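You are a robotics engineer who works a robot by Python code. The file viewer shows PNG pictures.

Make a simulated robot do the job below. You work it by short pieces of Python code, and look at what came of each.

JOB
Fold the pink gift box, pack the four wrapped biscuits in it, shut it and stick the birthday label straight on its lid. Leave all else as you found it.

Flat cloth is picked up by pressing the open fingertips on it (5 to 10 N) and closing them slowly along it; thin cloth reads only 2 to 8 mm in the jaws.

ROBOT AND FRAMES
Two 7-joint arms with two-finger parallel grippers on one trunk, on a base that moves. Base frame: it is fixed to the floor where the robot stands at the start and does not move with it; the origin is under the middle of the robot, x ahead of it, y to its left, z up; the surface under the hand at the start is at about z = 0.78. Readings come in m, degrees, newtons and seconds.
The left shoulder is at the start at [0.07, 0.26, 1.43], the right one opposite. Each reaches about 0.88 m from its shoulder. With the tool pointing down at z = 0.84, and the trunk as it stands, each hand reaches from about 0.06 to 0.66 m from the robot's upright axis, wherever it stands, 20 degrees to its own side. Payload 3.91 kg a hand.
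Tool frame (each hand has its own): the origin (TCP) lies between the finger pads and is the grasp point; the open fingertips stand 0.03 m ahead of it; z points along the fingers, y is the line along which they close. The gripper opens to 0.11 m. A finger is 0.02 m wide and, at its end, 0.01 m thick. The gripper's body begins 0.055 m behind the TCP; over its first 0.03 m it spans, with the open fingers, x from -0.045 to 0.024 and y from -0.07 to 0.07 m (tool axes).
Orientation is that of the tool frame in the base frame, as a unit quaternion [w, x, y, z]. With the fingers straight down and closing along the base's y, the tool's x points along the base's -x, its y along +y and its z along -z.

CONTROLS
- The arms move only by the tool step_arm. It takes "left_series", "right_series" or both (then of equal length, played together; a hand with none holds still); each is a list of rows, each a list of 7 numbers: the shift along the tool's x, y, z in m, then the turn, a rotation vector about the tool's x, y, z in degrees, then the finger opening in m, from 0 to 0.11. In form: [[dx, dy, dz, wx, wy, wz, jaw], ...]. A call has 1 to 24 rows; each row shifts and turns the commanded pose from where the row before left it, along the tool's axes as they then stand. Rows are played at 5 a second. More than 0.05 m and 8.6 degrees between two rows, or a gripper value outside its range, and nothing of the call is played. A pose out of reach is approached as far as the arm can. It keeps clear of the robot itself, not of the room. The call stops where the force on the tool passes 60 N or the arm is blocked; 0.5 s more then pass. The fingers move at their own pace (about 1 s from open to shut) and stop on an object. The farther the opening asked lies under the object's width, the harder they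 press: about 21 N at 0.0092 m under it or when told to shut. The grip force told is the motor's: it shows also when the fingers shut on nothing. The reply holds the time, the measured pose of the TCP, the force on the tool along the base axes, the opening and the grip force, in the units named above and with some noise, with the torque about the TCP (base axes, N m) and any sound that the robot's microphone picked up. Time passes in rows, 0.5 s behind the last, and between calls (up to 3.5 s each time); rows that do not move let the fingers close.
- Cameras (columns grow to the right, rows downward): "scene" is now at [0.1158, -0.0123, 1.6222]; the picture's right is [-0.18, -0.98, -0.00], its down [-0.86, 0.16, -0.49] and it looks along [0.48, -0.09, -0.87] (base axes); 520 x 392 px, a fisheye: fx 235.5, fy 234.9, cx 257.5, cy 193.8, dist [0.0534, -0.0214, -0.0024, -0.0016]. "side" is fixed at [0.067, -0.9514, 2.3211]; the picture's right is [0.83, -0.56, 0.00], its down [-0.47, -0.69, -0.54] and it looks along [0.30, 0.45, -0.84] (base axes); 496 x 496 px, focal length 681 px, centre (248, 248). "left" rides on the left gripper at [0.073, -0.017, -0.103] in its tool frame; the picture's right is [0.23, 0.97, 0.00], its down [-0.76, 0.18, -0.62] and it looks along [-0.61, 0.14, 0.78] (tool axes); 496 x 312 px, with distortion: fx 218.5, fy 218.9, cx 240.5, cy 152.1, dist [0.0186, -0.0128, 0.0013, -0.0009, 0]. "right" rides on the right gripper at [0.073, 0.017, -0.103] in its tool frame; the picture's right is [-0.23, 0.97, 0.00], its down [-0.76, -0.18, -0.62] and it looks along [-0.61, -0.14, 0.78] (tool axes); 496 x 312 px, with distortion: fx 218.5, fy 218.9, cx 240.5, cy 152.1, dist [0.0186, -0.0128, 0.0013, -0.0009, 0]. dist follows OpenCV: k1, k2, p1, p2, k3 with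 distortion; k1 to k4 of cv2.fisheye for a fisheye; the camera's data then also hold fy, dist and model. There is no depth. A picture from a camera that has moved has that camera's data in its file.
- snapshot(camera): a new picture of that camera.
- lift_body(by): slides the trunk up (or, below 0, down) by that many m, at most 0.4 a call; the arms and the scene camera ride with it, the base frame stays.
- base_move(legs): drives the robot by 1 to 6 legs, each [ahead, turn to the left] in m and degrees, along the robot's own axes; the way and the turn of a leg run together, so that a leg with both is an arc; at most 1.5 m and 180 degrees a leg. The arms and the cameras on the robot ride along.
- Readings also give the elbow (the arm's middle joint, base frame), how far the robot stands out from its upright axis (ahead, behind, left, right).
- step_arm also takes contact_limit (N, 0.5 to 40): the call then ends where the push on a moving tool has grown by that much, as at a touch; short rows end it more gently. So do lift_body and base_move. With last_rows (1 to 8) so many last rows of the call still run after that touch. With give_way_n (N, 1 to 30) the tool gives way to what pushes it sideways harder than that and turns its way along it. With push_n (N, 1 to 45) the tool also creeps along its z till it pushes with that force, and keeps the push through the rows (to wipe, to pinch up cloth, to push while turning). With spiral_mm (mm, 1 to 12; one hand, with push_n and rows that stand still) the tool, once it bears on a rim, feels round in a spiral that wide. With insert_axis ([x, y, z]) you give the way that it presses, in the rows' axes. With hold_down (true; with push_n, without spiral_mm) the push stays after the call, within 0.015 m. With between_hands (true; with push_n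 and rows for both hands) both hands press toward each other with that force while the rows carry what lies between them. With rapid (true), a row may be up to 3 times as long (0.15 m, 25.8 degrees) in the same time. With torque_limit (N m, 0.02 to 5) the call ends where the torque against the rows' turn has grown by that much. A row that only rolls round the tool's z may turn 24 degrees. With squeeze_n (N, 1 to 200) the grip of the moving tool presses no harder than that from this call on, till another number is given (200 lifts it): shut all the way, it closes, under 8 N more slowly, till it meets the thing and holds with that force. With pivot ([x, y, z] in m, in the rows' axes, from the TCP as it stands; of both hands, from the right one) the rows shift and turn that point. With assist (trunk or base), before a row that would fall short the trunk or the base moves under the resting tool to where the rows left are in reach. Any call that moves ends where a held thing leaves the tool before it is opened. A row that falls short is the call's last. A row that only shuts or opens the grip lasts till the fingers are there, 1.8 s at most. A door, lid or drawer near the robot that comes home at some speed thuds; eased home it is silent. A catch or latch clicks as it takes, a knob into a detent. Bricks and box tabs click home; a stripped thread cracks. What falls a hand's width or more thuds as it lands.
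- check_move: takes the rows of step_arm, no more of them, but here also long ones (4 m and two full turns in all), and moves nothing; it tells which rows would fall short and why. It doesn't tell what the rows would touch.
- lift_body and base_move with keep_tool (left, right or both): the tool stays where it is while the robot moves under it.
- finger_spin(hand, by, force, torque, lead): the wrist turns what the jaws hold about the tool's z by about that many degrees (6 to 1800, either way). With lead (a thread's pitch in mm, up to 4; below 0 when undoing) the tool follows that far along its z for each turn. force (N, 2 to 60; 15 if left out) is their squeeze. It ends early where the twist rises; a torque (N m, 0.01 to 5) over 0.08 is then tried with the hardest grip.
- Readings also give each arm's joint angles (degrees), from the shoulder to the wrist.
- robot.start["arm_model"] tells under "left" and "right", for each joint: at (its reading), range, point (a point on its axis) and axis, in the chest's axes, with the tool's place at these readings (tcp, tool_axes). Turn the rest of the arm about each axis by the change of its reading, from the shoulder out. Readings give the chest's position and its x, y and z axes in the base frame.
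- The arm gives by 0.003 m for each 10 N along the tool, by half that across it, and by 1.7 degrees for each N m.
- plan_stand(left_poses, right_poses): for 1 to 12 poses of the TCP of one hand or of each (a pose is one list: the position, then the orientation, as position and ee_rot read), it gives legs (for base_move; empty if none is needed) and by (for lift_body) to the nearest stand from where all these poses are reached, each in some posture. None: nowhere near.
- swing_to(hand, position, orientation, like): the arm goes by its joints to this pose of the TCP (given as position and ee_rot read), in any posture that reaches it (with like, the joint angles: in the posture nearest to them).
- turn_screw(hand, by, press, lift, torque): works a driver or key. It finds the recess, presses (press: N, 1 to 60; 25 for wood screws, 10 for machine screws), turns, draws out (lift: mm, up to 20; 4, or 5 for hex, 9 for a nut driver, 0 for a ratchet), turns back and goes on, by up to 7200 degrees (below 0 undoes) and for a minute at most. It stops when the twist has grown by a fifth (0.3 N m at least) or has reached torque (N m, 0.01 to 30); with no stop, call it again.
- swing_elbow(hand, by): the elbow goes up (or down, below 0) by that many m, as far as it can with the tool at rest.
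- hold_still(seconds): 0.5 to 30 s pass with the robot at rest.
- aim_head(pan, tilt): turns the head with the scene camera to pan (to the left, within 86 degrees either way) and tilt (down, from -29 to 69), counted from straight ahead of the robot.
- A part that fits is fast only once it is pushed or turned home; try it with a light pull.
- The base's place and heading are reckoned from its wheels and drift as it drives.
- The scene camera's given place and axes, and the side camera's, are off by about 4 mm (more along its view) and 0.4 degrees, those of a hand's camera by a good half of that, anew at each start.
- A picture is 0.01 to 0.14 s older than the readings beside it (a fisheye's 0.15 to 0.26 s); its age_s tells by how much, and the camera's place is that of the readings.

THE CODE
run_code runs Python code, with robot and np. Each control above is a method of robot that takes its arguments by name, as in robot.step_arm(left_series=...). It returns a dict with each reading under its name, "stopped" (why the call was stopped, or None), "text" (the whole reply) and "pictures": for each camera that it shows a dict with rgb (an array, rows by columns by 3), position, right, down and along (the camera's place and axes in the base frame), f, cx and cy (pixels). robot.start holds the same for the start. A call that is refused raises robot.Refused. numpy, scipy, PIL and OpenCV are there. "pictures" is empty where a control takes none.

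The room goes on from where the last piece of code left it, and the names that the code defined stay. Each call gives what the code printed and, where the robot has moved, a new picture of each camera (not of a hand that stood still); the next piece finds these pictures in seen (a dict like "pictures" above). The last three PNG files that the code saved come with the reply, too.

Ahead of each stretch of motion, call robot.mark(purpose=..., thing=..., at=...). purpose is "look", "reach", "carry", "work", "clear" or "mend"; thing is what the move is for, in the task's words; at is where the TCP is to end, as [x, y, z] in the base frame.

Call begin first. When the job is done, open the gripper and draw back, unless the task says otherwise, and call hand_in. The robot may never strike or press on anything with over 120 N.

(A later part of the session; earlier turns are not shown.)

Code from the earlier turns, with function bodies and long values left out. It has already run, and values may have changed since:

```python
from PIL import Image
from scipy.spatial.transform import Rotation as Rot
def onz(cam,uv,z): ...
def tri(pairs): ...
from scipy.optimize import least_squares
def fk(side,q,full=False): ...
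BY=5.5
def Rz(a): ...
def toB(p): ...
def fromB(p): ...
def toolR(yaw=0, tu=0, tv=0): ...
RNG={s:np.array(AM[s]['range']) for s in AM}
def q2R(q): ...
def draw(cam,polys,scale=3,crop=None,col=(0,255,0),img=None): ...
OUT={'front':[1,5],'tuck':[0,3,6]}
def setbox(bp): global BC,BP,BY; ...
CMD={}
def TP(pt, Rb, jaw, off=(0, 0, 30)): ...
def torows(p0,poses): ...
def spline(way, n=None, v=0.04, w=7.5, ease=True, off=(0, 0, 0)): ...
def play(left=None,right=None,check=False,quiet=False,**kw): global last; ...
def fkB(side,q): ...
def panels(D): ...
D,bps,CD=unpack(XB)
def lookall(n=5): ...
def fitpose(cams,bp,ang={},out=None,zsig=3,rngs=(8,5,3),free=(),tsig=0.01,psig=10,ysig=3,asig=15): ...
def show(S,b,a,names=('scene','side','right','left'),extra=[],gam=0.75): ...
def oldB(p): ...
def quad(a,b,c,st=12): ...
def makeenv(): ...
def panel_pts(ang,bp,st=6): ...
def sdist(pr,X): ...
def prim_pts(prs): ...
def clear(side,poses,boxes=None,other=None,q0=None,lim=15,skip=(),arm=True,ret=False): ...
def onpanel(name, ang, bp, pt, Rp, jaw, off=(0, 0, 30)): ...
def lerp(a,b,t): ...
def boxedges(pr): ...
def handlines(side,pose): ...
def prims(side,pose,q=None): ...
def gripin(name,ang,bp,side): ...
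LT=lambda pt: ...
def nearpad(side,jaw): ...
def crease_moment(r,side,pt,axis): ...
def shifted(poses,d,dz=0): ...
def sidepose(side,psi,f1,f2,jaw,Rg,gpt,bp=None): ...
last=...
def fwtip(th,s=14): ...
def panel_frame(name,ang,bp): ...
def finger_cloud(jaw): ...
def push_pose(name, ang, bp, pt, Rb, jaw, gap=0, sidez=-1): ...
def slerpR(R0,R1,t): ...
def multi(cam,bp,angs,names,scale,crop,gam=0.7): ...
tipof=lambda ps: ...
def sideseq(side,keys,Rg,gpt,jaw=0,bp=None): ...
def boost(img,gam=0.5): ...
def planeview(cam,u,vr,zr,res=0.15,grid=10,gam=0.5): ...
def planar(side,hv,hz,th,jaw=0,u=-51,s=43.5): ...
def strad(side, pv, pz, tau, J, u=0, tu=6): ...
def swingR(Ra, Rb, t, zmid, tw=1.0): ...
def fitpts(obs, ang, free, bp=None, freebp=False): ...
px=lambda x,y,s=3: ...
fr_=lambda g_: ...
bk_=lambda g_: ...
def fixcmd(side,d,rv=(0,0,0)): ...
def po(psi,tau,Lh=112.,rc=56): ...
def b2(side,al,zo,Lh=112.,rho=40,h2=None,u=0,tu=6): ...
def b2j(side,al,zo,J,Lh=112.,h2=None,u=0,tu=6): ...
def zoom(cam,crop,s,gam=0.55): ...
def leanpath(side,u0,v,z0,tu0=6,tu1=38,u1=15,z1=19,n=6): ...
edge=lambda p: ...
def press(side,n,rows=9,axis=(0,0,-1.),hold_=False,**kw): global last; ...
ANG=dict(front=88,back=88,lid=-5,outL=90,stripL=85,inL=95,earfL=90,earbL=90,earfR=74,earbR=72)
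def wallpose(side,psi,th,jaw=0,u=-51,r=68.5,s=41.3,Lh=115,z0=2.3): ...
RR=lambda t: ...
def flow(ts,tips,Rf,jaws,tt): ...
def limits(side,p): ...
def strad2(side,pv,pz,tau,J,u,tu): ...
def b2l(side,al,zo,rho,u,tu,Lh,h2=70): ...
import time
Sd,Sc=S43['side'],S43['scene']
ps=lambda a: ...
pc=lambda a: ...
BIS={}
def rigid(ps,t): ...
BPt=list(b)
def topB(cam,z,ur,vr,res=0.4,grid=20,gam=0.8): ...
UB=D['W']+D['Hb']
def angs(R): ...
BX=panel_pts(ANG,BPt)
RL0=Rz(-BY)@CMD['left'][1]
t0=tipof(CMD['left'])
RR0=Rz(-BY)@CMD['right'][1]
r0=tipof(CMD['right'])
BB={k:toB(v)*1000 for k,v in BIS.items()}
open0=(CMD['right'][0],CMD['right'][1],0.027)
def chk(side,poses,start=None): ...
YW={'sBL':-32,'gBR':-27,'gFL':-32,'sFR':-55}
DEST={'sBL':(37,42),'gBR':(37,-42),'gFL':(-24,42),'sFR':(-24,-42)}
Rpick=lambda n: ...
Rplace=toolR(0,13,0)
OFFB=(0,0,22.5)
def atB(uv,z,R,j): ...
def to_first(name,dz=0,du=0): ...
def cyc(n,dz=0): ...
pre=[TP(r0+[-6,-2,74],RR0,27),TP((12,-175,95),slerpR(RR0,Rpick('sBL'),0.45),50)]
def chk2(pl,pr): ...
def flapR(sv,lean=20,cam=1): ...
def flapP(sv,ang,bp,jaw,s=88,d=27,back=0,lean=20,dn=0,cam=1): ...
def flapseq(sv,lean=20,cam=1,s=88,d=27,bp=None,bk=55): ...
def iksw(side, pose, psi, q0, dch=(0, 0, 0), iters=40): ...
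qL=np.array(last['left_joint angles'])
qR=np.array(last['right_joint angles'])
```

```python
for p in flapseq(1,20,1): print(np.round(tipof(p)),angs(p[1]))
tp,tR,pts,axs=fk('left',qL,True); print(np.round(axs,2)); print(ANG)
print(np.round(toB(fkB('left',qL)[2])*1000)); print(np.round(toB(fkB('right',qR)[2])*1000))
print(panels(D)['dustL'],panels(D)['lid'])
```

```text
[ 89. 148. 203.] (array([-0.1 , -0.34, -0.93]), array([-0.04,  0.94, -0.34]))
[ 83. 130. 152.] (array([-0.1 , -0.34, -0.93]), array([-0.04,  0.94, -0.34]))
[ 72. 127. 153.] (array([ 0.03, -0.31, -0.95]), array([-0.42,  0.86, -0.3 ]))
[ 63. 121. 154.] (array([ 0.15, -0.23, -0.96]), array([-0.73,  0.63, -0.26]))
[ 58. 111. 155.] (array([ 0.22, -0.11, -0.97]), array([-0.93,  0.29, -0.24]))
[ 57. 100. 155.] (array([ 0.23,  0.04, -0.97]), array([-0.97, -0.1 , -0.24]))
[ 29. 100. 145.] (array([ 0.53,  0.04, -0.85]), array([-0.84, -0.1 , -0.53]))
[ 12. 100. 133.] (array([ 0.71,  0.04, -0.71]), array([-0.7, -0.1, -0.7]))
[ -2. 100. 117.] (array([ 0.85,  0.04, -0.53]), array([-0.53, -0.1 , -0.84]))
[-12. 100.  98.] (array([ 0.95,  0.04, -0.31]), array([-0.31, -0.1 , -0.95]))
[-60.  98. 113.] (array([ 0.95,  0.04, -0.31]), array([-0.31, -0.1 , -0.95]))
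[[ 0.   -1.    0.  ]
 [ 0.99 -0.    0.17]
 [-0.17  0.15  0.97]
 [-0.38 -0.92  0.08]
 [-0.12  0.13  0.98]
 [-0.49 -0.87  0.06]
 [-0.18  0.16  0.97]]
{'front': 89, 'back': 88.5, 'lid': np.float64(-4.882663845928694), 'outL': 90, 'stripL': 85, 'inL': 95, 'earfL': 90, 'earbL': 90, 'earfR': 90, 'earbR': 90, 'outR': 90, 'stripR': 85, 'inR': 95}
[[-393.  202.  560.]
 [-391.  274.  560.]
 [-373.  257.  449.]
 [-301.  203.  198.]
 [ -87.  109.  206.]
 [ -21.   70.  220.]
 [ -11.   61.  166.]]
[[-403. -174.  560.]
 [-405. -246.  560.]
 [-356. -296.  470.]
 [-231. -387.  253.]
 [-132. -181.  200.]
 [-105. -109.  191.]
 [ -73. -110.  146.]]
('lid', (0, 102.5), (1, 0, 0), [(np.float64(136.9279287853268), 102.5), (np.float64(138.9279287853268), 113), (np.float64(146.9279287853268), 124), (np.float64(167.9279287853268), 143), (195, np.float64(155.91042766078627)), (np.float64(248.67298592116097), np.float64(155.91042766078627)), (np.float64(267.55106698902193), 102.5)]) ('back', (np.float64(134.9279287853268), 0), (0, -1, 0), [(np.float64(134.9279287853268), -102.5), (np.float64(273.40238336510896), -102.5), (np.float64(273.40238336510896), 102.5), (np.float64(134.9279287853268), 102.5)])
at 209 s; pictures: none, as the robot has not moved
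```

```python
def iksw(side,pose,psi,q0,dch=(0,0,0),iters=30):
    ch=np.array(last['chest position'])+Rz(BY)@np.array(dch,float);A=np.array(last['chest axes']).T; p=A.T@(pose[0]-ch);R=A.T@pose[1]; sg=1 if side=='left' else -1
    lo,hi=RNG[side].T.copy(); lo=lo.astype(float);hi=hi.astype(float); lo[6]=-400;hi[6]=400; lo[4]=-100;hi[4]=100;lo[5]=-135;hi[5]=135
    def f(q):
        tp,tR,pts,axs=fk(side,q,True); S_,E_,W_=pts[1],pts[3],pts[5]; n=(W_-S_)/np.linalg.norm(W_-S_)
        dn=np.array([0,0,-1.]);dn=dn-n*(dn@n);dn/=np.linalg.norm(dn); ou=sg*np.cross(n,dn); e=E_-S_
        a=np.arctan2(e@ou,e@dn)-np.radians(psi)
        J=np.vstack([np.cross(axs,tp-pts).T,0.3*axs.T]); ec=e-n*(e@n); t=sg*np.cross(n,ec)/(ec@ec)
        Jp=np.r_[[np.cross(axs[i],E_-pts[i])@t for i in range(3)],np.zeros(4)]
        return np.r_[p-tp,0.3*Rot.from_matrix(R@tR.T).as_rotvec(),-0.1*((a+np.pi)%(2*np.pi)-np.pi)],np.vstack([J,0.1*Jp])
    q=np.clip(np.array(q0,float),lo,hi)
    for it in range(iters):
        e,J=f(q)
        if np.abs(e).max()<3e-4: break
        dq=np.linalg.solve(J.T@J+2e-5*np.eye(7),J.T@e); n=np.abs(dq).max()
        if n>0.35: dq*=0.35/n
        q=np.clip(q+np.degrees(dq),lo,hi)
    q[6]=(q[6]+180)%360-180
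    return q,np.abs(e).max()
def marg(side,q):
    lo,hi=RNG[side].T; return min((q-lo).min(),(hi-q).min())
def best(side,pose,psi,dch=(0,0,0)):
    o=[]
    for q5,q6 in ((0,-30),(-55,-30),(55,-60),(0,-105)):
        q,e=iksw(side,pose,psi,[20,psi*0.4,-psi*0.9,95,q5,q6,0],dch)
        if e<2e-3:
            o.append((marg(side,q),q))
            if o[-1][0]>8: break
    return max(o,key=lambda a:a[0]) if o else (-99,np.zeros(7))
t_=time.time()
for dch in ((0,0,0),(0,0,0.085)):
 for lean,cam in ((20,1),(40,1),(40,-1)):
  sq=flapseq(1,lean,cam); print('dch',dch,'lean',lean,'cam',cam)
  for psi in (10,35,60,85,110):
    print('  psi%4d'%psi,' | '.join('%4d%5d%5d'%tuple(q[4:])+('*' if m<2 else ' ') for m,q in [best('left',sq[i],psi,dch) for i in (0,1,3,5,7,9)]))
print(time.time()-t_)
```

```text
dch (0, 0, 0) lean 20 cam 1
  psi  10    0    0    0* |   71 -133 -126* |   52 -117  -56* |    2 -113   34* |    0    0    0* |   74  -22    4 
  psi  35    0    0    0* |    0    0    0* |   92 -129  -70* |   58 -118   10* |  -77 -100  129  |   96  -34    9*
  psi  60    0    0    0* |    0    0    0* |    0    0    0* |   95 -131   -1* |  -24  -96  110  |  -99 -132 -169*
  psi  85  -89   -3   50* |  -84   -7   47* |  -81  -25  112  |    0    0    0* |   39  -97   84  |  -66 -120 -178*
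  psi 110  -65   12   59  |  -61    9   58  |  -59  -14  120  |  -79  -23 -177* |    0    0    0* |  -15 -113  161*
dch (0, 0, 0) lean 40 cam 1
  psi  10    0    0    0* |    0    0    0* |  100 -112  -96* |  -62 -104   86  |   80  -35  -12  |   80    0   21 
  psi  35    0    0    0* |    0    0    0* |  -94  -50   84* |    2 -100   58  |    0    0    0* |    0    0    0*
  psi  60  -96   -7   32* |  -90  -10   29* |  -73  -41   90  |   65 -104   30  |  -87 -118  169* |    0    0    0*
  psi  85  -74   11   40  |  -69    8   39  |  -51  -34   98  |    0    0    0* |  -46 -110  157  |    0    0    0*
  psi 110  -44   24   54  |  -40   21   55  |  -29  -30  108  |  -92  -49 -157* |    6 -108  137  |  -30 -128  177*
dch (0, 0, 0) lean 40 cam -1
  psi  10    0    0    0* |    0    0    0* |  100 -112   83* |  -62 -104  -93  |   80  -35  167  |   80    0 -158 
  psi  35    0    0    0* |    0    0    0* |  -94  -50  -95* |    2 -100 -121  |    0    0    0* |    0    0    0*
  psi  60  -96   -7 -147* |  -90  -10 -150* |  -73  -41  -89  |   66 -104 -149  |  -87 -118  -10* |    0    0    0*
  psi  85  -74   11 -139  |  -69    8 -140  |  -51  -34  -81  |    0    0    0* |  -47 -110  -22  |    0    0    0*
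  psi 110  -44   24 -125  |  -40   21 -125  |  -29  -30  -71  |  -92  -49   22* |    6 -108  -42  |  -30 -128   -2*
dch (0, 0, 0.085) lean 20 cam 1
  psi  10   83 -133 -140* |    0    0    0* |   99 -113  -98* |   -2  -99   38  |   69  -55   -4  |   68  -16   23 
  psi  35    0    0    0* |    0    0    0* |    0    0    0* |   99 -113  -24* |   80  -66    9  |   85  -33   33*
  psi  60  -99  -31   32* |  -91  -35   23* |  -85  -44   88* |    0    0    0* |   85  -77   27* |  100  -53   40*
  psi  85  -82   -9   39* |  -77  -11   34  |  -69  -29   98  |  -85  -44  162* |  -31  -85  141  |    0    0    0*
  psi 110  -61    8   51  |  -58    6   48  |  -50  -17  111  |  -69  -29  172* |    0    0    0* |  -47 -107 -170*
dch (0, 0, 0.085) lean 40 cam 1
  psi  10    0    0    0* |    0    0    0* |  -76  -61   41  |   84  -73  -25* |   68  -29    8  |   91  -18   57*
  psi  35    0    0    0* |  -95  -44    0* |  -65  -49   55  |   69  -85    9  |   85  -42   18* |    0    0    0*
  psi  60  -90  -14   15* |  -84  -16   10* |  -51  -40   69  |  -82  -80  149* |    0    0    0* |    0    0    0*
  psi  85  -71    7   26  |  -67    6   24  |  -34  -33   83  |  -82  -68  170* |  -94 -113 -157* |    0    0    0*
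  psi 110  -43   24   44  |  -39   22   45  |  -17  -28   97  |  -72  -56 -174* |  -13 -100  156  |    0    0    0*
dch (0, 0, 0.085) lean 40 cam -1
  psi  10    0    0    0* |    0    0    0* |  -76  -61 -138  |   84  -73  155* |   67  -29 -171* |   91  -18 -122*
  psi  35    0    0    0* |  -95  -44 -179* |  -65  -49 -124  |   69  -85 -170* |   85  -42 -161* |    0    0    0*
  psi  60  -90  -14 -164* |  -84  -16 -169* |  -51  -40 -111  |  -82  -80  -30* |    0    0    0* |    0    0    0*
  psi  85  -72    7 -153  |  -67    6 -155  |  -34  -33  -96  |  -82  -68   -9* |  -94 -113   22* |    0    0    0*
  psi 110  -43   24 -135  |  -39   22 -135  |  -17  -28  -82  |  -72  -56    5  |  -14 -100  -23  |    0    0    0*
23.634750366210938
at 209 s; pictures: none, as the robot has not moved
```

```python
t_=time.time()
for dch in ((-0.08,0,0.085),(-0.12,0,0.085),(-0.15,0,0.0)):
 for lean,cam in ((12,1),(25,1)):
  sq=flapseq(1,lean,cam,bk=45); print('dch',dch,'lean',lean,'cam',cam)
  for psi in (-10,10,35,60,85):
    print('  psi%4d'%psi,' | '.join('%4d%4d%5d%5d'%tuple(q[3:])+('*' if m<2 else ' ') for m,q in [best('left',sq[i],psi,dch) for i in (0,1,3,5,7,9)]))
print(time.time()-t_)
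```

```text
dch (-0.08, 0, 0.085) lean 12 cam 1
  psi -10   50 -39 -103  -53  |   48 -17  -96  -70  |   66  26  -96  -53  |   55  67  -92  -31  |   89  51  -59  -16  |   82  37  -16    6 
  psi  10   35 -65  -97  -28  |   36 -50  -90  -40  |   52 -71  -90   31  |   61 -53  -95   71  |   90  47  -67    4  |   80  50  -25   19 
  psi  35   26 -72  -87  -18  |   26 -60  -80  -28  |   45 -81  -73   50  |   48 -79  -81  103  |   92  24  -74   44  |   77  62  -38   34 
  psi  60   20 -75  -76  -13  |   20 -63  -72  -23  |   45 -82  -52   63* |   46 -83  -62  118* |   92 -23  -74  102  |   75  70  -53   50 
  psi  85   16 -76  -66   -9  |   14 -64  -65  -20  |   49 -76  -28   76  |   48 -79  -39  130  |   90 -47  -67  141  |   74  72  -69   68 
dch (-0.08, 0, 0.085) lean 25 cam 1
  psi -10   39 -61  -99  -42  |   39 -45  -92  -55  |   72 -52  -87    3  |   68  70  -79  -33  |   90  44  -42   -7  |   70  42    2   13 
  psi  10   30 -70  -92  -31  |   30 -57  -85  -42  |   65 -75  -76   34  |   78  25  -88   14  |   89  50  -49    6  |   66  58   -8   28 
  psi  35   23 -74  -81  -24  |   22 -62  -76  -34  |   64 -77  -58   53  |   69 -69  -80  103  |   88  54  -60   27  |   61  72  -26   43 
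  psi  60   18 -76  -71  -20  |   17 -64  -68  -31  |   66 -71  -40   68  |   66 -76  -64  126  |   89  47  -70   54  |   57  81  -47   56 
  psi  85   13 -77  -60  -18  |   12 -65  -61  -29  |   70 -60  -23   82  |   68 -72  -46  142  |   93  12  -76  102  |   55  85  -68   69*
dch (-0.12, 0, 0.085) lean 12 cam 1
  psi -10   36  -7  -94  -78  |   24  -3  -84  -82  |   54   7  -91  -39  |   50  40  -87  -10  |   82  44  -58  -12  |   76  33  -16    5 
  psi  10   28 -32  -90  -56  |   20 -15  -81  -70  |   46 -45  -85    8  |   54 -25  -90   47  |   84  36  -65   11  |   75  44  -24   20 
  psi  35   20 -40  -84  -48  |   15 -20  -78  -65  |   35 -61  -74   28  |   41 -58  -79   81  |   86  10  -71   51  |   72  54  -37   38 
  psi  60   14 -42  -80  -46  |   12 -21  -77  -64  |   29 -67  -60   39  |   33 -66  -65   96  |   85 -24  -69   98  |   71  59  -51   56 
  psi  85   10 -42  -77  -45  |   10 -22  -75  -64  |   25 -70  -45   48  |   29 -70  -50  106  |   83 -41  -62  133  |   72  56  -65   78 
dch (-0.12, 0, 0.085) lean 25 cam 1
  psi -10   31 -27  -92  -70  |   22 -13  -82  -82  |   65 -30  -84  -13  |   62  51  -77  -19  |   83  39  -41   -5  |   65  38    3   13 
  psi  10   23 -37  -87  -60  |   17 -19  -80  -76  |   57 -58  -75   18  |   69   8  -84   25  |   83  43  -49   10  |   61  53   -7   29 
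  psi  35   17 -41  -82  -55  |   13 -21  -77  -73  |   52 -67  -59   39  |   61 -52  -77   86  |   83  42  -58   33  |   56  66  -25   46 
  psi  60   12 -43  -79  -54  |   11 -22  -76  -73  |   53 -67  -40   56  |   56 -65  -62  112  |   84  30  -67   64  |   53  72  -45   62 
  psi  85    8 -42  -76  -54  |    8 -22  -74  -73  |   56 -60  -21   73  |   56 -66  -44  129  |   86   1  -71  107  |   53  72  -64   78 
dch (-0.15, 0, 0.0) lean 12 cam 1
  psi -10   33  -6 -100  -78  |   26  -3  -92  -80  |   55  20  -99  -48  |   45  55  -96  -22  |   86  66  -67  -32  |   90  35  -29   -4 
  psi  10   25 -29  -96  -58  |   21 -18  -90  -67  |   41 -57  -94   17  |   50 -43  -98   60  |   88  55  -77   -7  |   88  46  -36    8 
  psi  35   18 -35  -92  -52  |   16 -24  -86  -62  |   31 -69  -83   32  |   36 -68  -88   86  |   92 -21  -81   71  |   86  57  -46   25 
  psi  60   13 -37  -89  -50  |   12 -25  -84  -61  |   24 -73  -71   39  |   28 -74  -75   96  |   86 -62  -72  124  |   85  63  -59   43 
  psi  85    9 -37  -86  -50  |    9 -25  -83  -60  |   20 -75  -59   45  |   23 -77  -61  103  |   86 -65  -60  147  |   86  61  -71   66 
dch (-0.15, 0, 0.0) lean 25 cam 1
  psi -10   29 -27  -98  -67  |   25 -18  -91  -75  |   62 -52  -93    4  |   57  73  -86  -37  |   91  51  -52  -20  |   82  34   -9    1 
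  psi  10   21 -36  -94  -58  |   19 -25  -88  -67  |   51 -76  -83   32  |   72   7  -94   23  |   90  53  -60   -3  |   80  50  -17   14 
  psi  35   16 -40  -90  -55  |   14 -28  -85  -64  |   48 -81  -64   49  |   55 -76  -83  101  |   91  47  -70   23  |   77  65  -30   28 
  psi  60   11 -41  -87  -54  |   11 -29  -83  -64  |   50 -79  -42   62  |   52 -81  -65  119  |   94  14  -76   70  |   73  77  -47   42 
  psi  85    7 -40  -84  -54  |    8 -29  -81  -64  |   54 -71  -20   76  |   54 -78  -44  133  |   93 -36  -74  130  |   70  84  -65   55*
6.234421968460083
at 209 s; pictures: none, as the robot has not moved
```

```python
def Rxz(z,x):
    z=np.array(z,float);z/=np.linalg.norm(z);x=np.array(x,float);x=x-z*(x@z);x/=np.linalg.norm(x);return np.c_[x,np.cross(z,x),z]
def tab(side,poses,dchs,psis=(-10,10,35,60)):
    for dch in dchs:
        print(' dch',dch)
        for psi in psis: print('  psi%4d'%psi,' | '.join('%4d%4d%4d%5d%5d'%(q[0],*q[3:])+('*' if m<2 else ' ') for m,q in [best(side,p,psi,dch) for p in poses]))
s20,c20=np.sin(np.radians(15)),np.cos(np.radians(15))
print('front pinch: pick, lift, place(+80)')
PS=[TP((-93,-561,72),Rxz((1,0,0),(0,1,0)),30),TP((-40+80,-20,90),Rxz((c20,0,-s20),(0,1,0)),0),TP((-40,-20,90),Rxz((c20,0,-s20),(0,1,0)),0)]
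tab('right',PS,[(0,0,0.085),(0,0,0),(0,0,-0.1),(-0.08,0,0.0),(-0.1,-0.15,0)])
print('side pinch')
PS=[TP((-101,-575,72),Rxz((0,1,0),(-1,0,0)),30),TP((-46+80,-35,90),Rxz((0,1,0),(-c20,0,s20)),0)]
tab('right',PS,[(0,0,0),(0,-0.25,0)])
```

```text
front pinch: pick, lift, place(+80)
 dch (0, 0, 0.085)
  psi -10    0   0   0    0    0* |    0  65  48    0  102  |   -3  72  61   -2  105 
  psi  10    0   0   0    0    0* |    9  61  62  -13  116  |    6  67  76  -17  115 
  psi  35    0   0   0    0    0* |   20  56  73  -32  131  |   17  61  89  -38  126*
  psi  60   -4  25  50   58  162  |   30  53  79  -53  145  |    0   0   0    0    0*
 dch (0, 0, 0)
  psi -10    0   0   0    0    0* |   -2  88  48  -11   86  |   -6  94  62  -10   86 
  psi  10    3  49 -91   -4   62* |    7  85  65  -20   97  |    5  91  80  -20   93 
  psi  35   -9  61 -69   21   77  |   21  81  82  -35  107* |    0   0   0    0    0*
  psi  60  -22  71 -31   37  102  |   34  76  97  -53  115* |    0   0   0    0    0*
 dch (0, 0, -0.1)
  psi -10    0   0   0    0    0* |   -2 107  56  -23   69  |   -6 114  70  -18   65 
  psi  10   -1  86 -83    2   94* |    9 105  74  -29   75  |    7 112  91  -23   68*
  psi  35  -17  91 -57   15  103  |   25 101  96  -40   80* |    0   0   0    0    0*
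  psi  60  -30  95 -25   24  117  |   37 101 -97 -124  -99* |    0   0   0    0    0*
 dch (-0.08, 0, 0.0)
  psi -10   15  36 -89  -25   50* |    4  78  39  -10   88  |   -2  88  48  -11   86 
  psi  10    7  46 -78    1   62  |   12  75  52  -19  101  |    7  85  65  -20   97 
  psi  35   -5  59 -52   24   84  |   25  71  65  -34  116  |   21  81  82  -35  107*
  psi  60  -14  67 -11   35  114  |   37  69  73  -51  131  |   34  76  97  -53  115*
 dch (-0.1, -0.15, 0)
  psi -10    1  77 -65    3   70  |    0   0   0    0    0* |   12  51  64  -13  103*
  psi  10   -8  81 -44   14   82  |    0   0   0    0    0* |   20  47  71  -30  117 
  psi  35  -16  85 -12   21  101  |   35  32  54  -48  148* |   29  45  74  -52  131 
  psi  60  -16  84  21   20  120  |   42  38  47  -61  164  |   38  47  71  -71  146 
side pinch
 dch (0, 0, 0)
  psi -10    0   0   0    0    0* |   37  10 -70 -105   31 
  psi  10    0   0   0    0    0* |   36   6 -70 -100   31 
  psi  35    0   0   0    0    0* |    0   0   0    0    0*
  psi  60    0   0   0    0    0* |    0   0   0    0    0*
 dch (0, -0.25, 0)
  psi -10    0   0   0    0    0* |    0   0   0    0    0*
  psi  10    0   0   0    0    0* |    0   0   0    0    0*
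  psi  35    0   0   0    0    0* |    0   0   0    0    0*
  psi  60    0   0   0    0    0* |   42  20  11   57  159
at 209 s; pictures: none, as the robot has not moved
```

```python
Rpk=toolR(-40,18,-10)
wl=[CMD['left'],TP(t0+[-2,3,40],RL0,0),TP((8,62,105),slerpR(RL0,Rpk,0.3),6),TP((5,130,135),slerpR(RL0,Rpk,0.7),20),TP((10,185,140),Rpk,30)]
pr=to_first('sBL'); pl=[CMD['left']]+spline(wl,len(pr)-1,off=(0,0,30))
ok=limits('left',pl) and limits('right',pr)
qr=clear('right',pr,BX,other=pl,lim=12,skip=('tray','bisc')); ql=clear('left',pl,BX,other=pr,lim=14)
r=play(pl,pr,check=True)
for p in pr: print(np.round(tipof(p)),round(p[2]*1000))
if ok and 'every row' in r['text']:
    robot.mark(purpose='reach',thing='wrapped biscuit',at=[float(a) for a in pr[-1][0]])
    r=play(pl,pr)
    S57=lookall(4); show(S57,BPt,ANG,names=('scene','side','left'))
    Image.fromarray(zoom(S57['right'],(0,0,496,260),3,0.8)).save('o_right.png')
```

```text
left 16 rows, max step 0.019 m 2.7 deg
right 16 rows, max step 0.030 m 8.0 deg
right 16 rows; near: body/stripR 1@0, body/outR 2@0, body/inR 2@0, body/earfR 4@0, f+/base 4@0, f-/table 5@0, f+/table 5@0, f+/inR 7@3, F+/inR 7@0, f+/stripR 7@3, F+/stripR 8@2, F-/outR 10@0, f-/outR 11@1, F-/stripR 11@0, f-/stripR 12@2
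   q end [ 14   6  -2  86   3 -88  29] min margin 15 max err 0.0000
left 16 rows; near: f+/base 2@0, f+/table 3@0, f-/base 4@0, f-/table 5@0, body/stripL 12@0, body/inL 13@0
   q end [   7    1  -14  120   22 -108  -42] min margin 7 max err 0.0000
16 rows: every row is in reach
[  22. -112.    9.] 27
[  21. -112.   20.] 27
[  18. -112.   42.] 27
[  17. -113.   72.] 27
[  16. -118.   86.] 28
[  14. -141.   92.] 38
[  12. -170.   95.] 49
[  14. -194.   94.] 55
[  21. -219.   91.] 62
[  32. -244.   85.] 67
[  44. -268.   78.] 72
[  54. -290.   69.] 74
[  61. -312.   56.] 74
[  66. -324.   35.] 74
[  66. -324.   17.] 74
[  66. -324.    8.] 74
t 216.0 stopped: None
  left tip [ 10.5 185.6 139.5] err [ 0.4  0.5 -0.5] [ 0.2 -0.1  0.1] F [ 0.6 -0.7 -0.4] T [0.02 0.01 0.01] gap 0.0303 0.1 q [ 73  37 -98 119 -66 -37 128]
  right tip [  68.6 -320.6    8.7] err [2.5 3.  0.5] [ 0.  -0.8  0.3] F [ 0.2  0.3 -0.1] T [-0.02  0.02  0.01] gap 0.0734 0.1 q [ 13   6  -1  87  -1 -88  31]
  > left joints allow a turn about the tool's z of: [300.0, -40.0]
  > right joints allow a turn about the tool's z of: [200.0, -350.0]
  > stops so far: 1, the hardest at 81 N
at 216 s; pictures: scene, right, left, side, o_left.png, o_fix.png, o_right.png
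```

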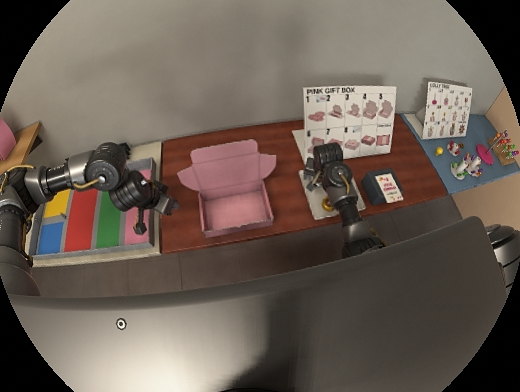

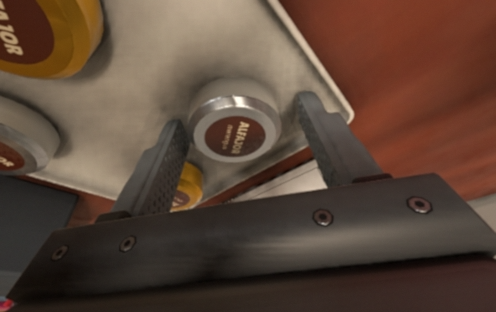

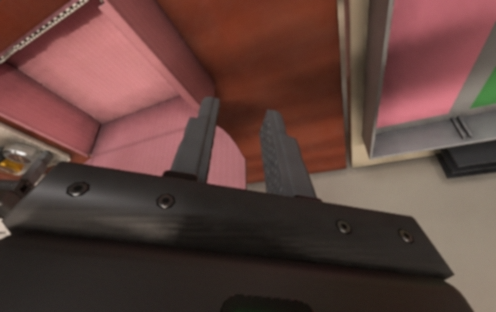

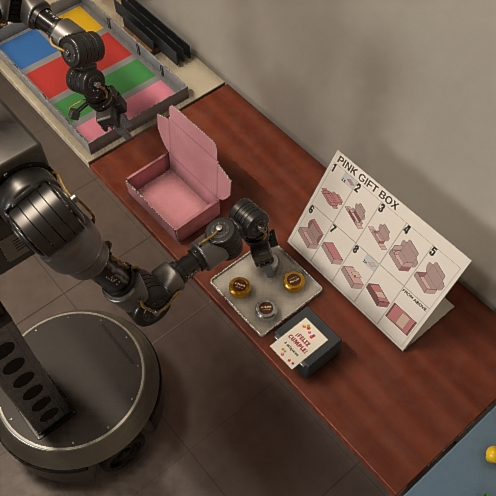

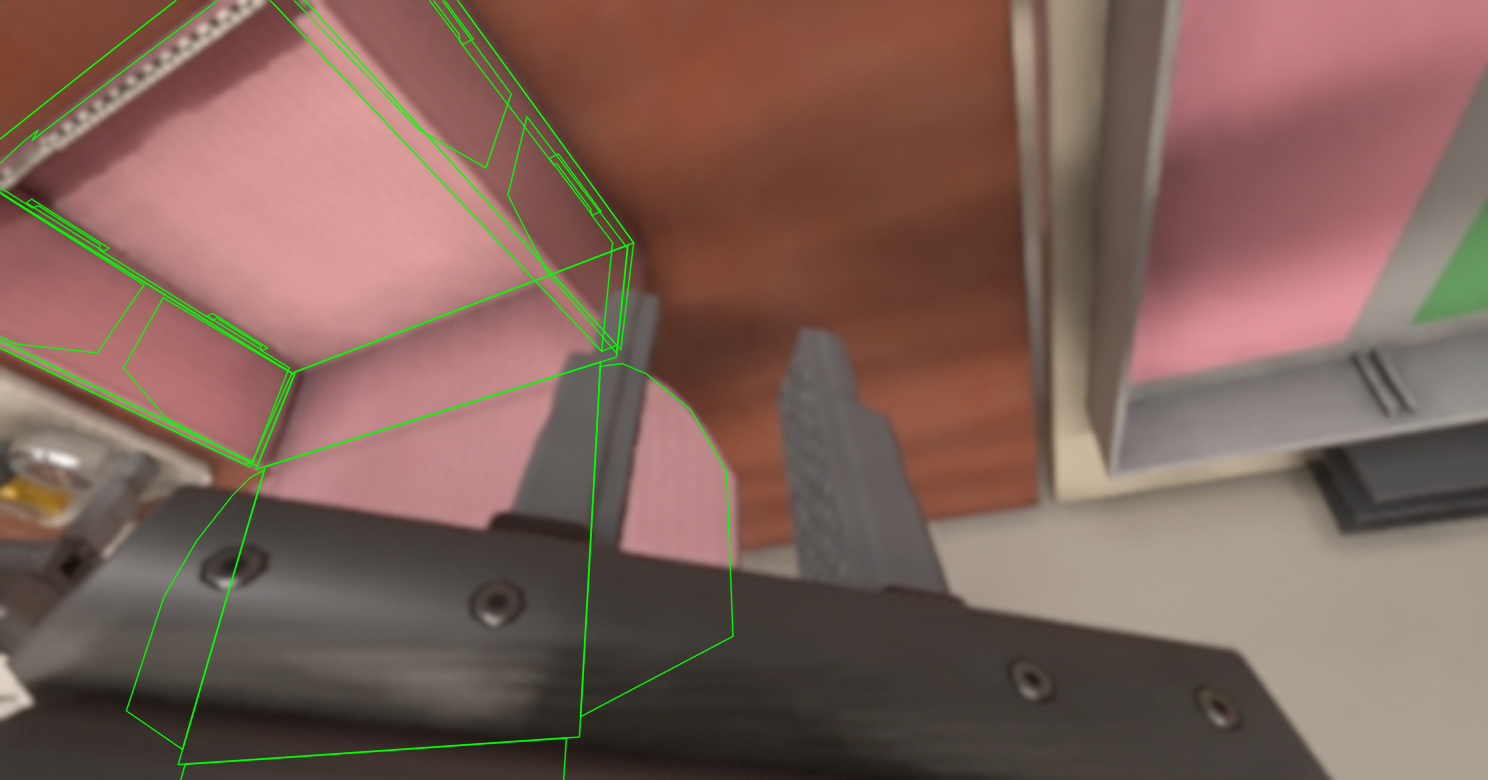

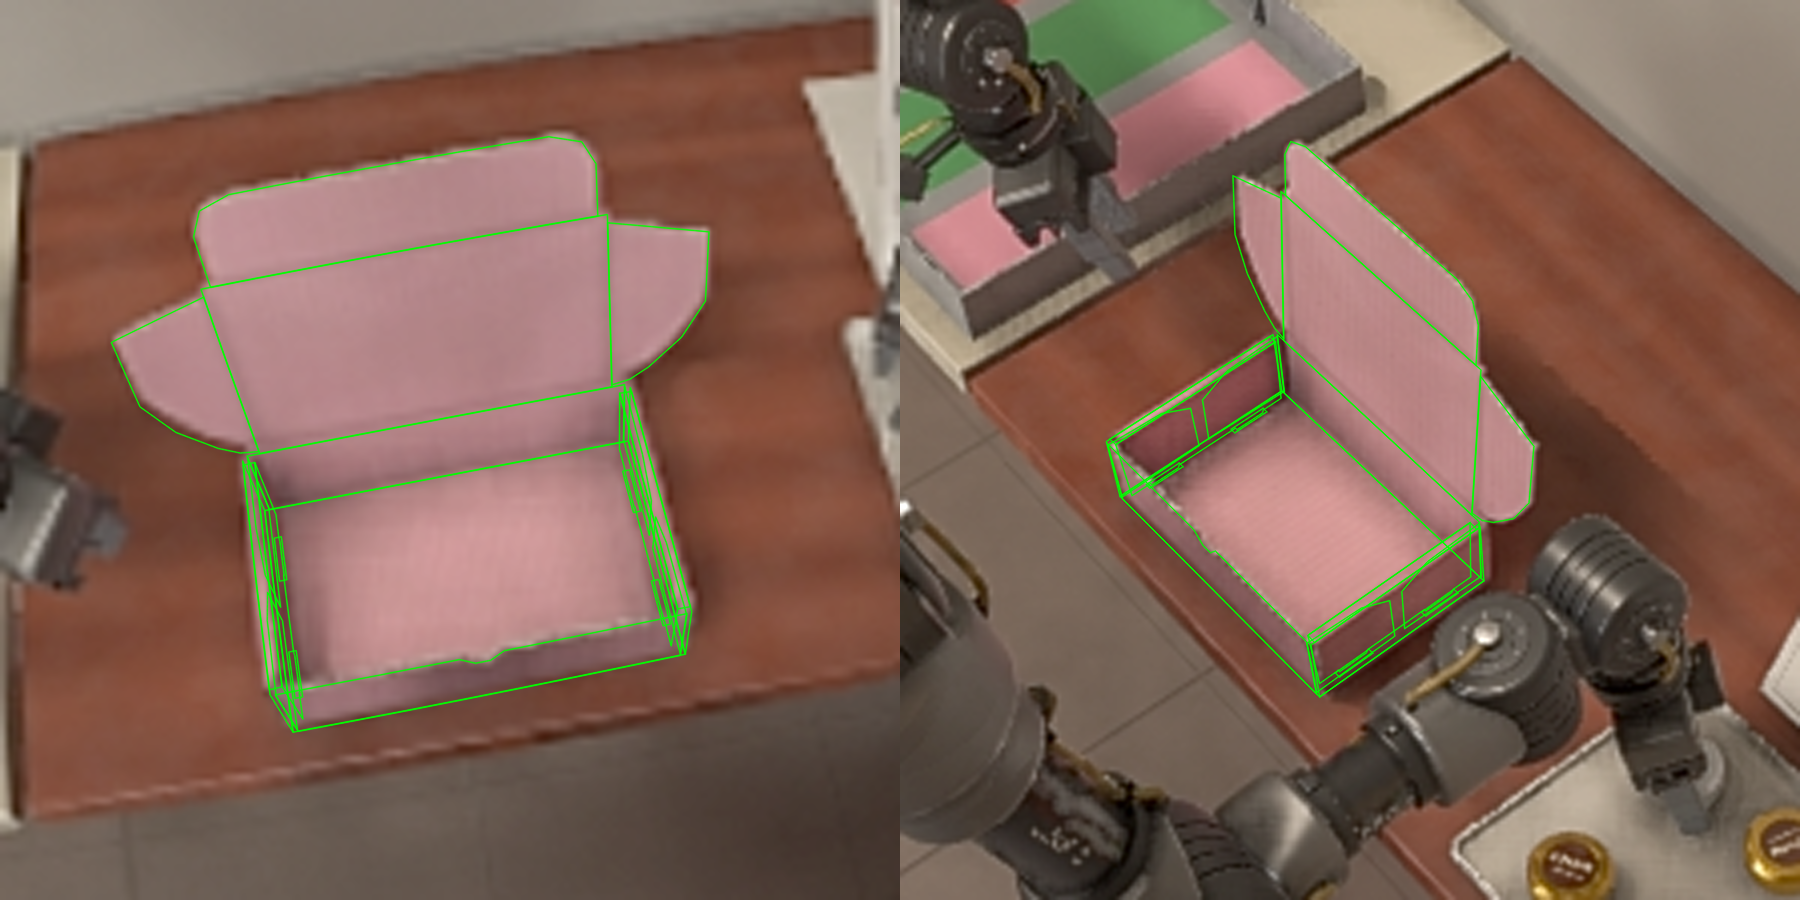

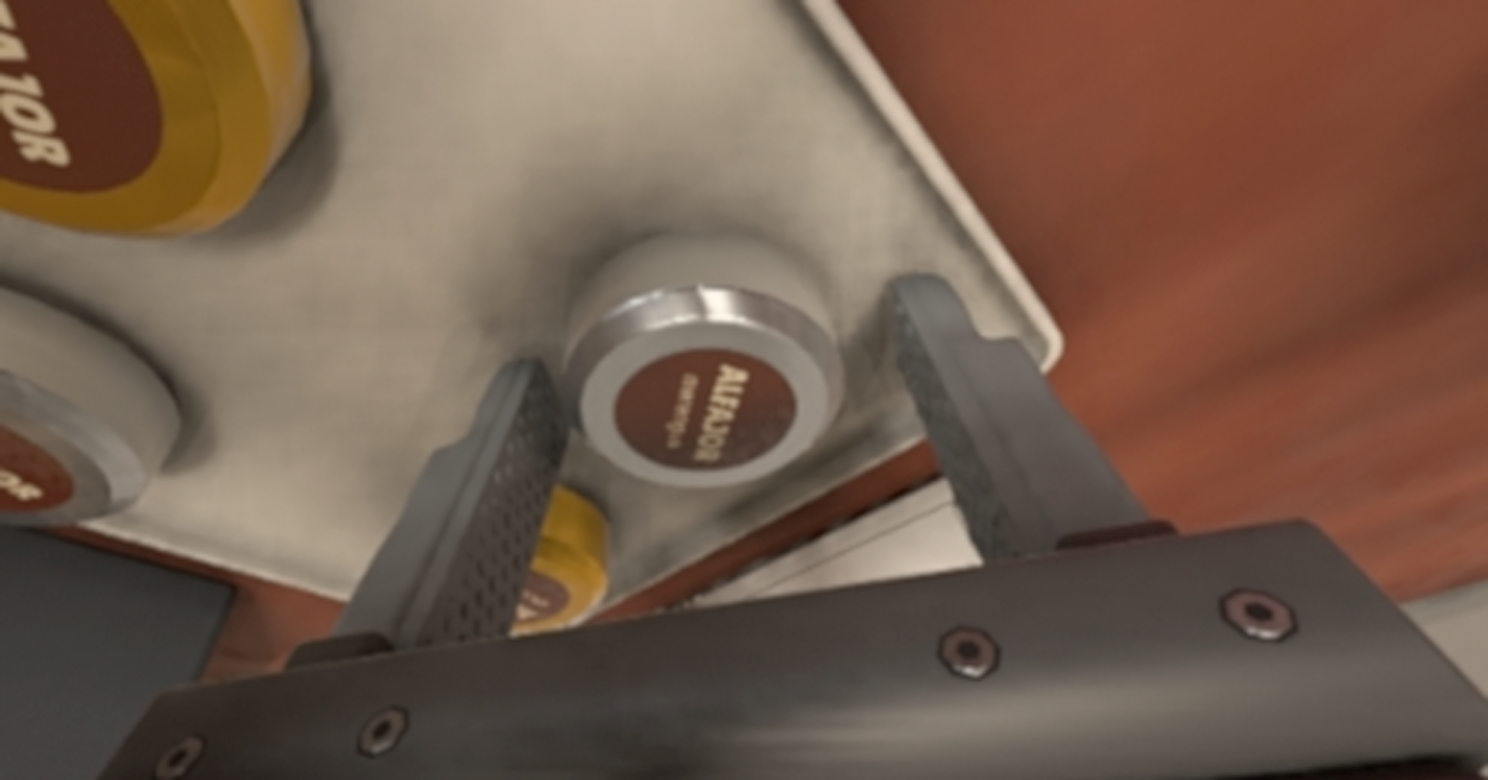

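```python
c=S57['right']; x=onz(c,px(705,409),0.807); x=np.ravel(x); print(np.round(toB(x)*1000,1),BB['sBL'])
x2,e=tri([(c,px(705,409)),(Sd,ps((540,275))),(Sc,pc((250,255)))]); print(np.round(toB(x2)*1000,1),np.round(np.array(e)*1000,1))
p,R=np.array(last['right_position']),q2R(last['right_ee_rot']); print('in tool',np.round((x2-[0,0,0.012]-p)@R*1000,1))
def circ(cx,cy,z,r): a=np.linspace(0,2*np.pi,40); return fromB(np.c_[cx+r*np.cos(a),cy+r*np.sin(a),np.full(40,z)]/1000)
b=toB(x2)*1000; gF=BB['gFL']; sF=BB['sFR']
Image.fromarray(draw(c,[circ(b[0],b[1],b[2],16),circ(b[0],b[1],b[2]-4,25),circ(b[0],b[1],5,25),circ(gF[0],gF[1],27,16),circ(sF[0],sF[1],27,16)],3,(0,0,496,260))).save('o_right.png')
b2,a2=fitpose([S57['scene'],S57['side']],BPt,ANG,out=OUT,free=['lid'],zsig=0.5)
```

```text
[  61.7 -321.9   27. ] [  64.25396164 -322.75122685   26.97944136]
[  63.9 -322.8   26.2] [1.3 0.3 1.1]
in tool [ 1.4 -4.3 24. ]
fit [ 5.2600e-01  1.1360e-01  7.8230e-01  7.9842e+00 -2.0000e-04 -8.0000e-04] {'lid': -6.0} [128, 85] rms 0.60 sd [0.8 0.4 0.4 0.2 0.  0.  0.3]
at 216 s; pictures: o_right.png
```

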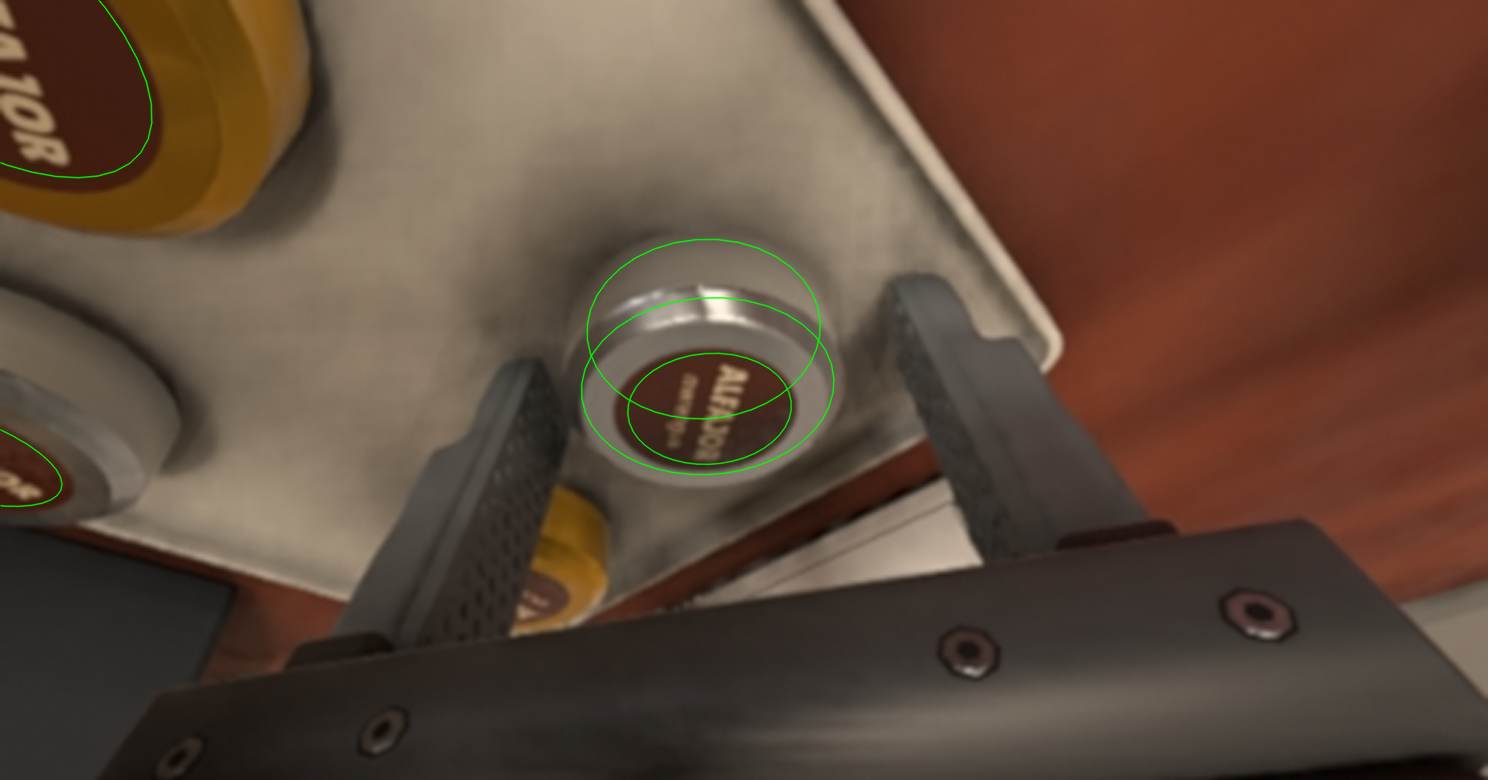

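```python
b2,a2=fitpose([S57['scene'],S57['side'],S57['left']],b2,a2,out=OUT,free=['lid'],zsig=0.3)
fixcmd('right',(2.3,2.8,0.5),(0,-0.6,0.2))
BPt=list(b2);BPt[2]=0.7815;ANG['lid']=a2['lid'];setbox(BPt);BX=panel_pts(ANG,BPt)
BB={k:toB(v)*1000 for k,v in BIS.items()}; print({k:np.round(v,1) for k,v in BB.items()})
def carry(n,zp=16.5):
    b=BB[n];d=DEST[n];Rb=Rpick(n); ub=min(d[0],22)
    w=[atB(b,15.5,Rb,0),atB((b[0]-2,b[1]+2),42,Rb,0),atB((0.55*b[0]+0.45*5,b[1]+55),84,slerpR(Rb,Rplace,0.25),0),atB((min(8,ub+10),-165),100,slerpR(Rb,Rplace,0.72),0)]
    if d[1]>0: w+=[atB((ub,-40),96,Rplace,0),atB((d[0]-3,d[1]-12),66,Rplace,0)]
    else: w+=[atB((ub,-75),94,Rplace,0),atB((d[0]-3,d[1]-5),66,Rplace,0)]
    w+=[atB(d,34,Rplace,0),atB(d,zp,Rplace,0)]
    return spline(w,v=0.034,off=OFFB)
def bisc_clear(poses):
    a=np.linspace(0,2*np.pi,24); worst=99
    X=np.concatenate([v for k,v in BX.items() if k!='base'])
    for p,R,j in poses:
        c=p+R@np.array(OFFB)/1000; d=X-c; worst=min(worst,1000*np.min(np.maximum(np.hypot(d[:,0],d[:,1])-0.0275,np.abs(d[:,2])-0.013)))
    return worst
n='sBL'; grip=atB(BB[n],15.5,Rpick(n),66); shut=(grip[0],grip[1],0.0); pc_=carry(n)
print('biscuit clearance',bisc_clear(pc_)); limits('right',[grip,shut]+pc_)
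clear('right',[(p,R,0.054) for p,R,j in pc_],BX,lim=18,skip=('tray','bisc','table','base'))
r=play(None,[grip,shut]+pc_,check=True)
if 'every row' in r['text']:
    robot.mark(purpose='reach',thing='wrapped biscuit',at=[float(a) for a in grip[0]])
    r=play(None,[grip,shut],squeeze_n=8)
```

```text
fit [ 5.2470e-01  1.1230e-01  7.8290e-01  8.0452e+00 -2.0000e-04 -2.1000e-03] {'lid': -6.3} [127, 87, 12] rms 0.61 sd [0.6 0.3 0.2 0.2 0.  0.  0.2]
{'gFL': array([ -38.8, -328.5,   27.3]), 'sBL': array([  65.6, -319.4,   27. ]), 'gBR': array([  75.8, -409.8,   25.9]), 'sFR': array([ -33.7, -420.8,   26.6])}
biscuit clearance 8.441500040310576
right 16 rows, max step 0.041 m 5.9 deg
right 14 rows; near: 
   q end [ 21  -9 -44  75   3 -86  40] min margin 9 max err 0.0000
16 rows: every row is in reach
t 218.0 stopped: None
  left tip [ 16.1 189.6 139.4] err [ 0.5  0.7 -0.6] [ 0.1 -0.1  0.2] F [ 0.3 -0.5  0.3] T [ 0.01  0.03 -0.02] gap 0.0303 0.0 q [ 73  37 -98 119 -66 -37 128]
  right tip [  66.4 -321.5    8.4] err [-0.6 -1.2  0.2] [-0.2  0.   0.1] F [-0.4  0.2 -0.3] T [-0.01 -0.02  0.01] gap 0.0532 7.5 q [ 13   7  -1  87  -1 -88  31]
  > right joints allow a turn about the tool's z of: [210.0, -320.0]
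  > stops so far: 1, the hardest at 81 N
at 218 s; pictures: scene, right, side
```

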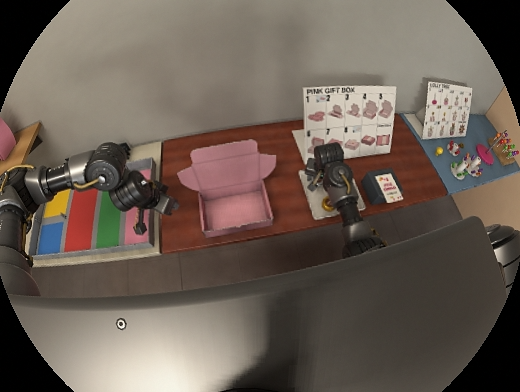

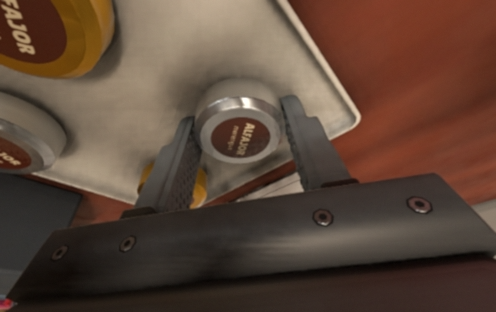

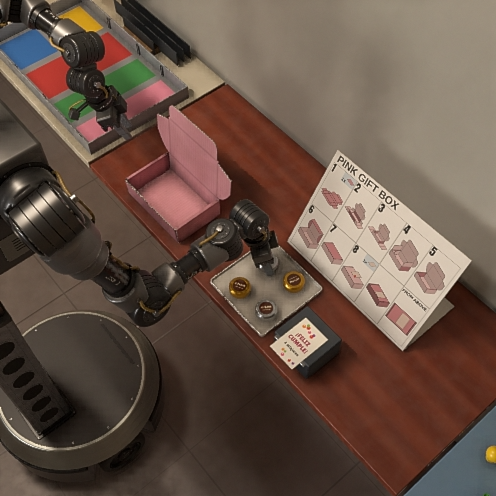

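```python
DEST={'sBL':(35.5,42),'gBR':(35.5,-42),'gFL':(-26,42),'sFR':(-26,-42)}
pc_=carry('sBL'); r=play(None,pc_,check=True)
if 'every row' in r['text'] and limits('right',pc_):
    robot.mark(purpose='carry',thing='wrapped biscuit',at=[float(a) for a in pc_[-1][0]])
    r=play(None,pc_)
    S58=lookall(3); show(S58,BPt,ANG,names=('scene','side','left','right'))
```

```text
14 rows: every row is in reach
right 14 rows, max step 0.041 m 5.9 deg
t 221.3 stopped: None
  left tip [ 16.  189.7 139.5] err [ 0.4  0.8 -0.5] [ 0.1 -0.1  0.2] F [ 0.5 -0.1  0.3] T [-0.02  0.02 -0.02] gap 0.0303 0.0 q [ 73  37 -98 119 -66 -37 128]
  right tip [35.  42.2  7.2] err [-2.3  0.3 -2. ] [-0.1 -0.2  0.1] F [ 0.4 -0.1 -0.7] T [ 0.04 -0.03  0.01] gap 0.0532 8.1 q [ 21  -8 -44  76  -5 -86  48]
  > right joints allow a turn about the tool's z of: [0.0, -360.0]
  > stops so far: 1, the hardest at 81 N
at 221 s; pictures: scene, right, side, o_left.png, o_right.png, o_fix.png
```

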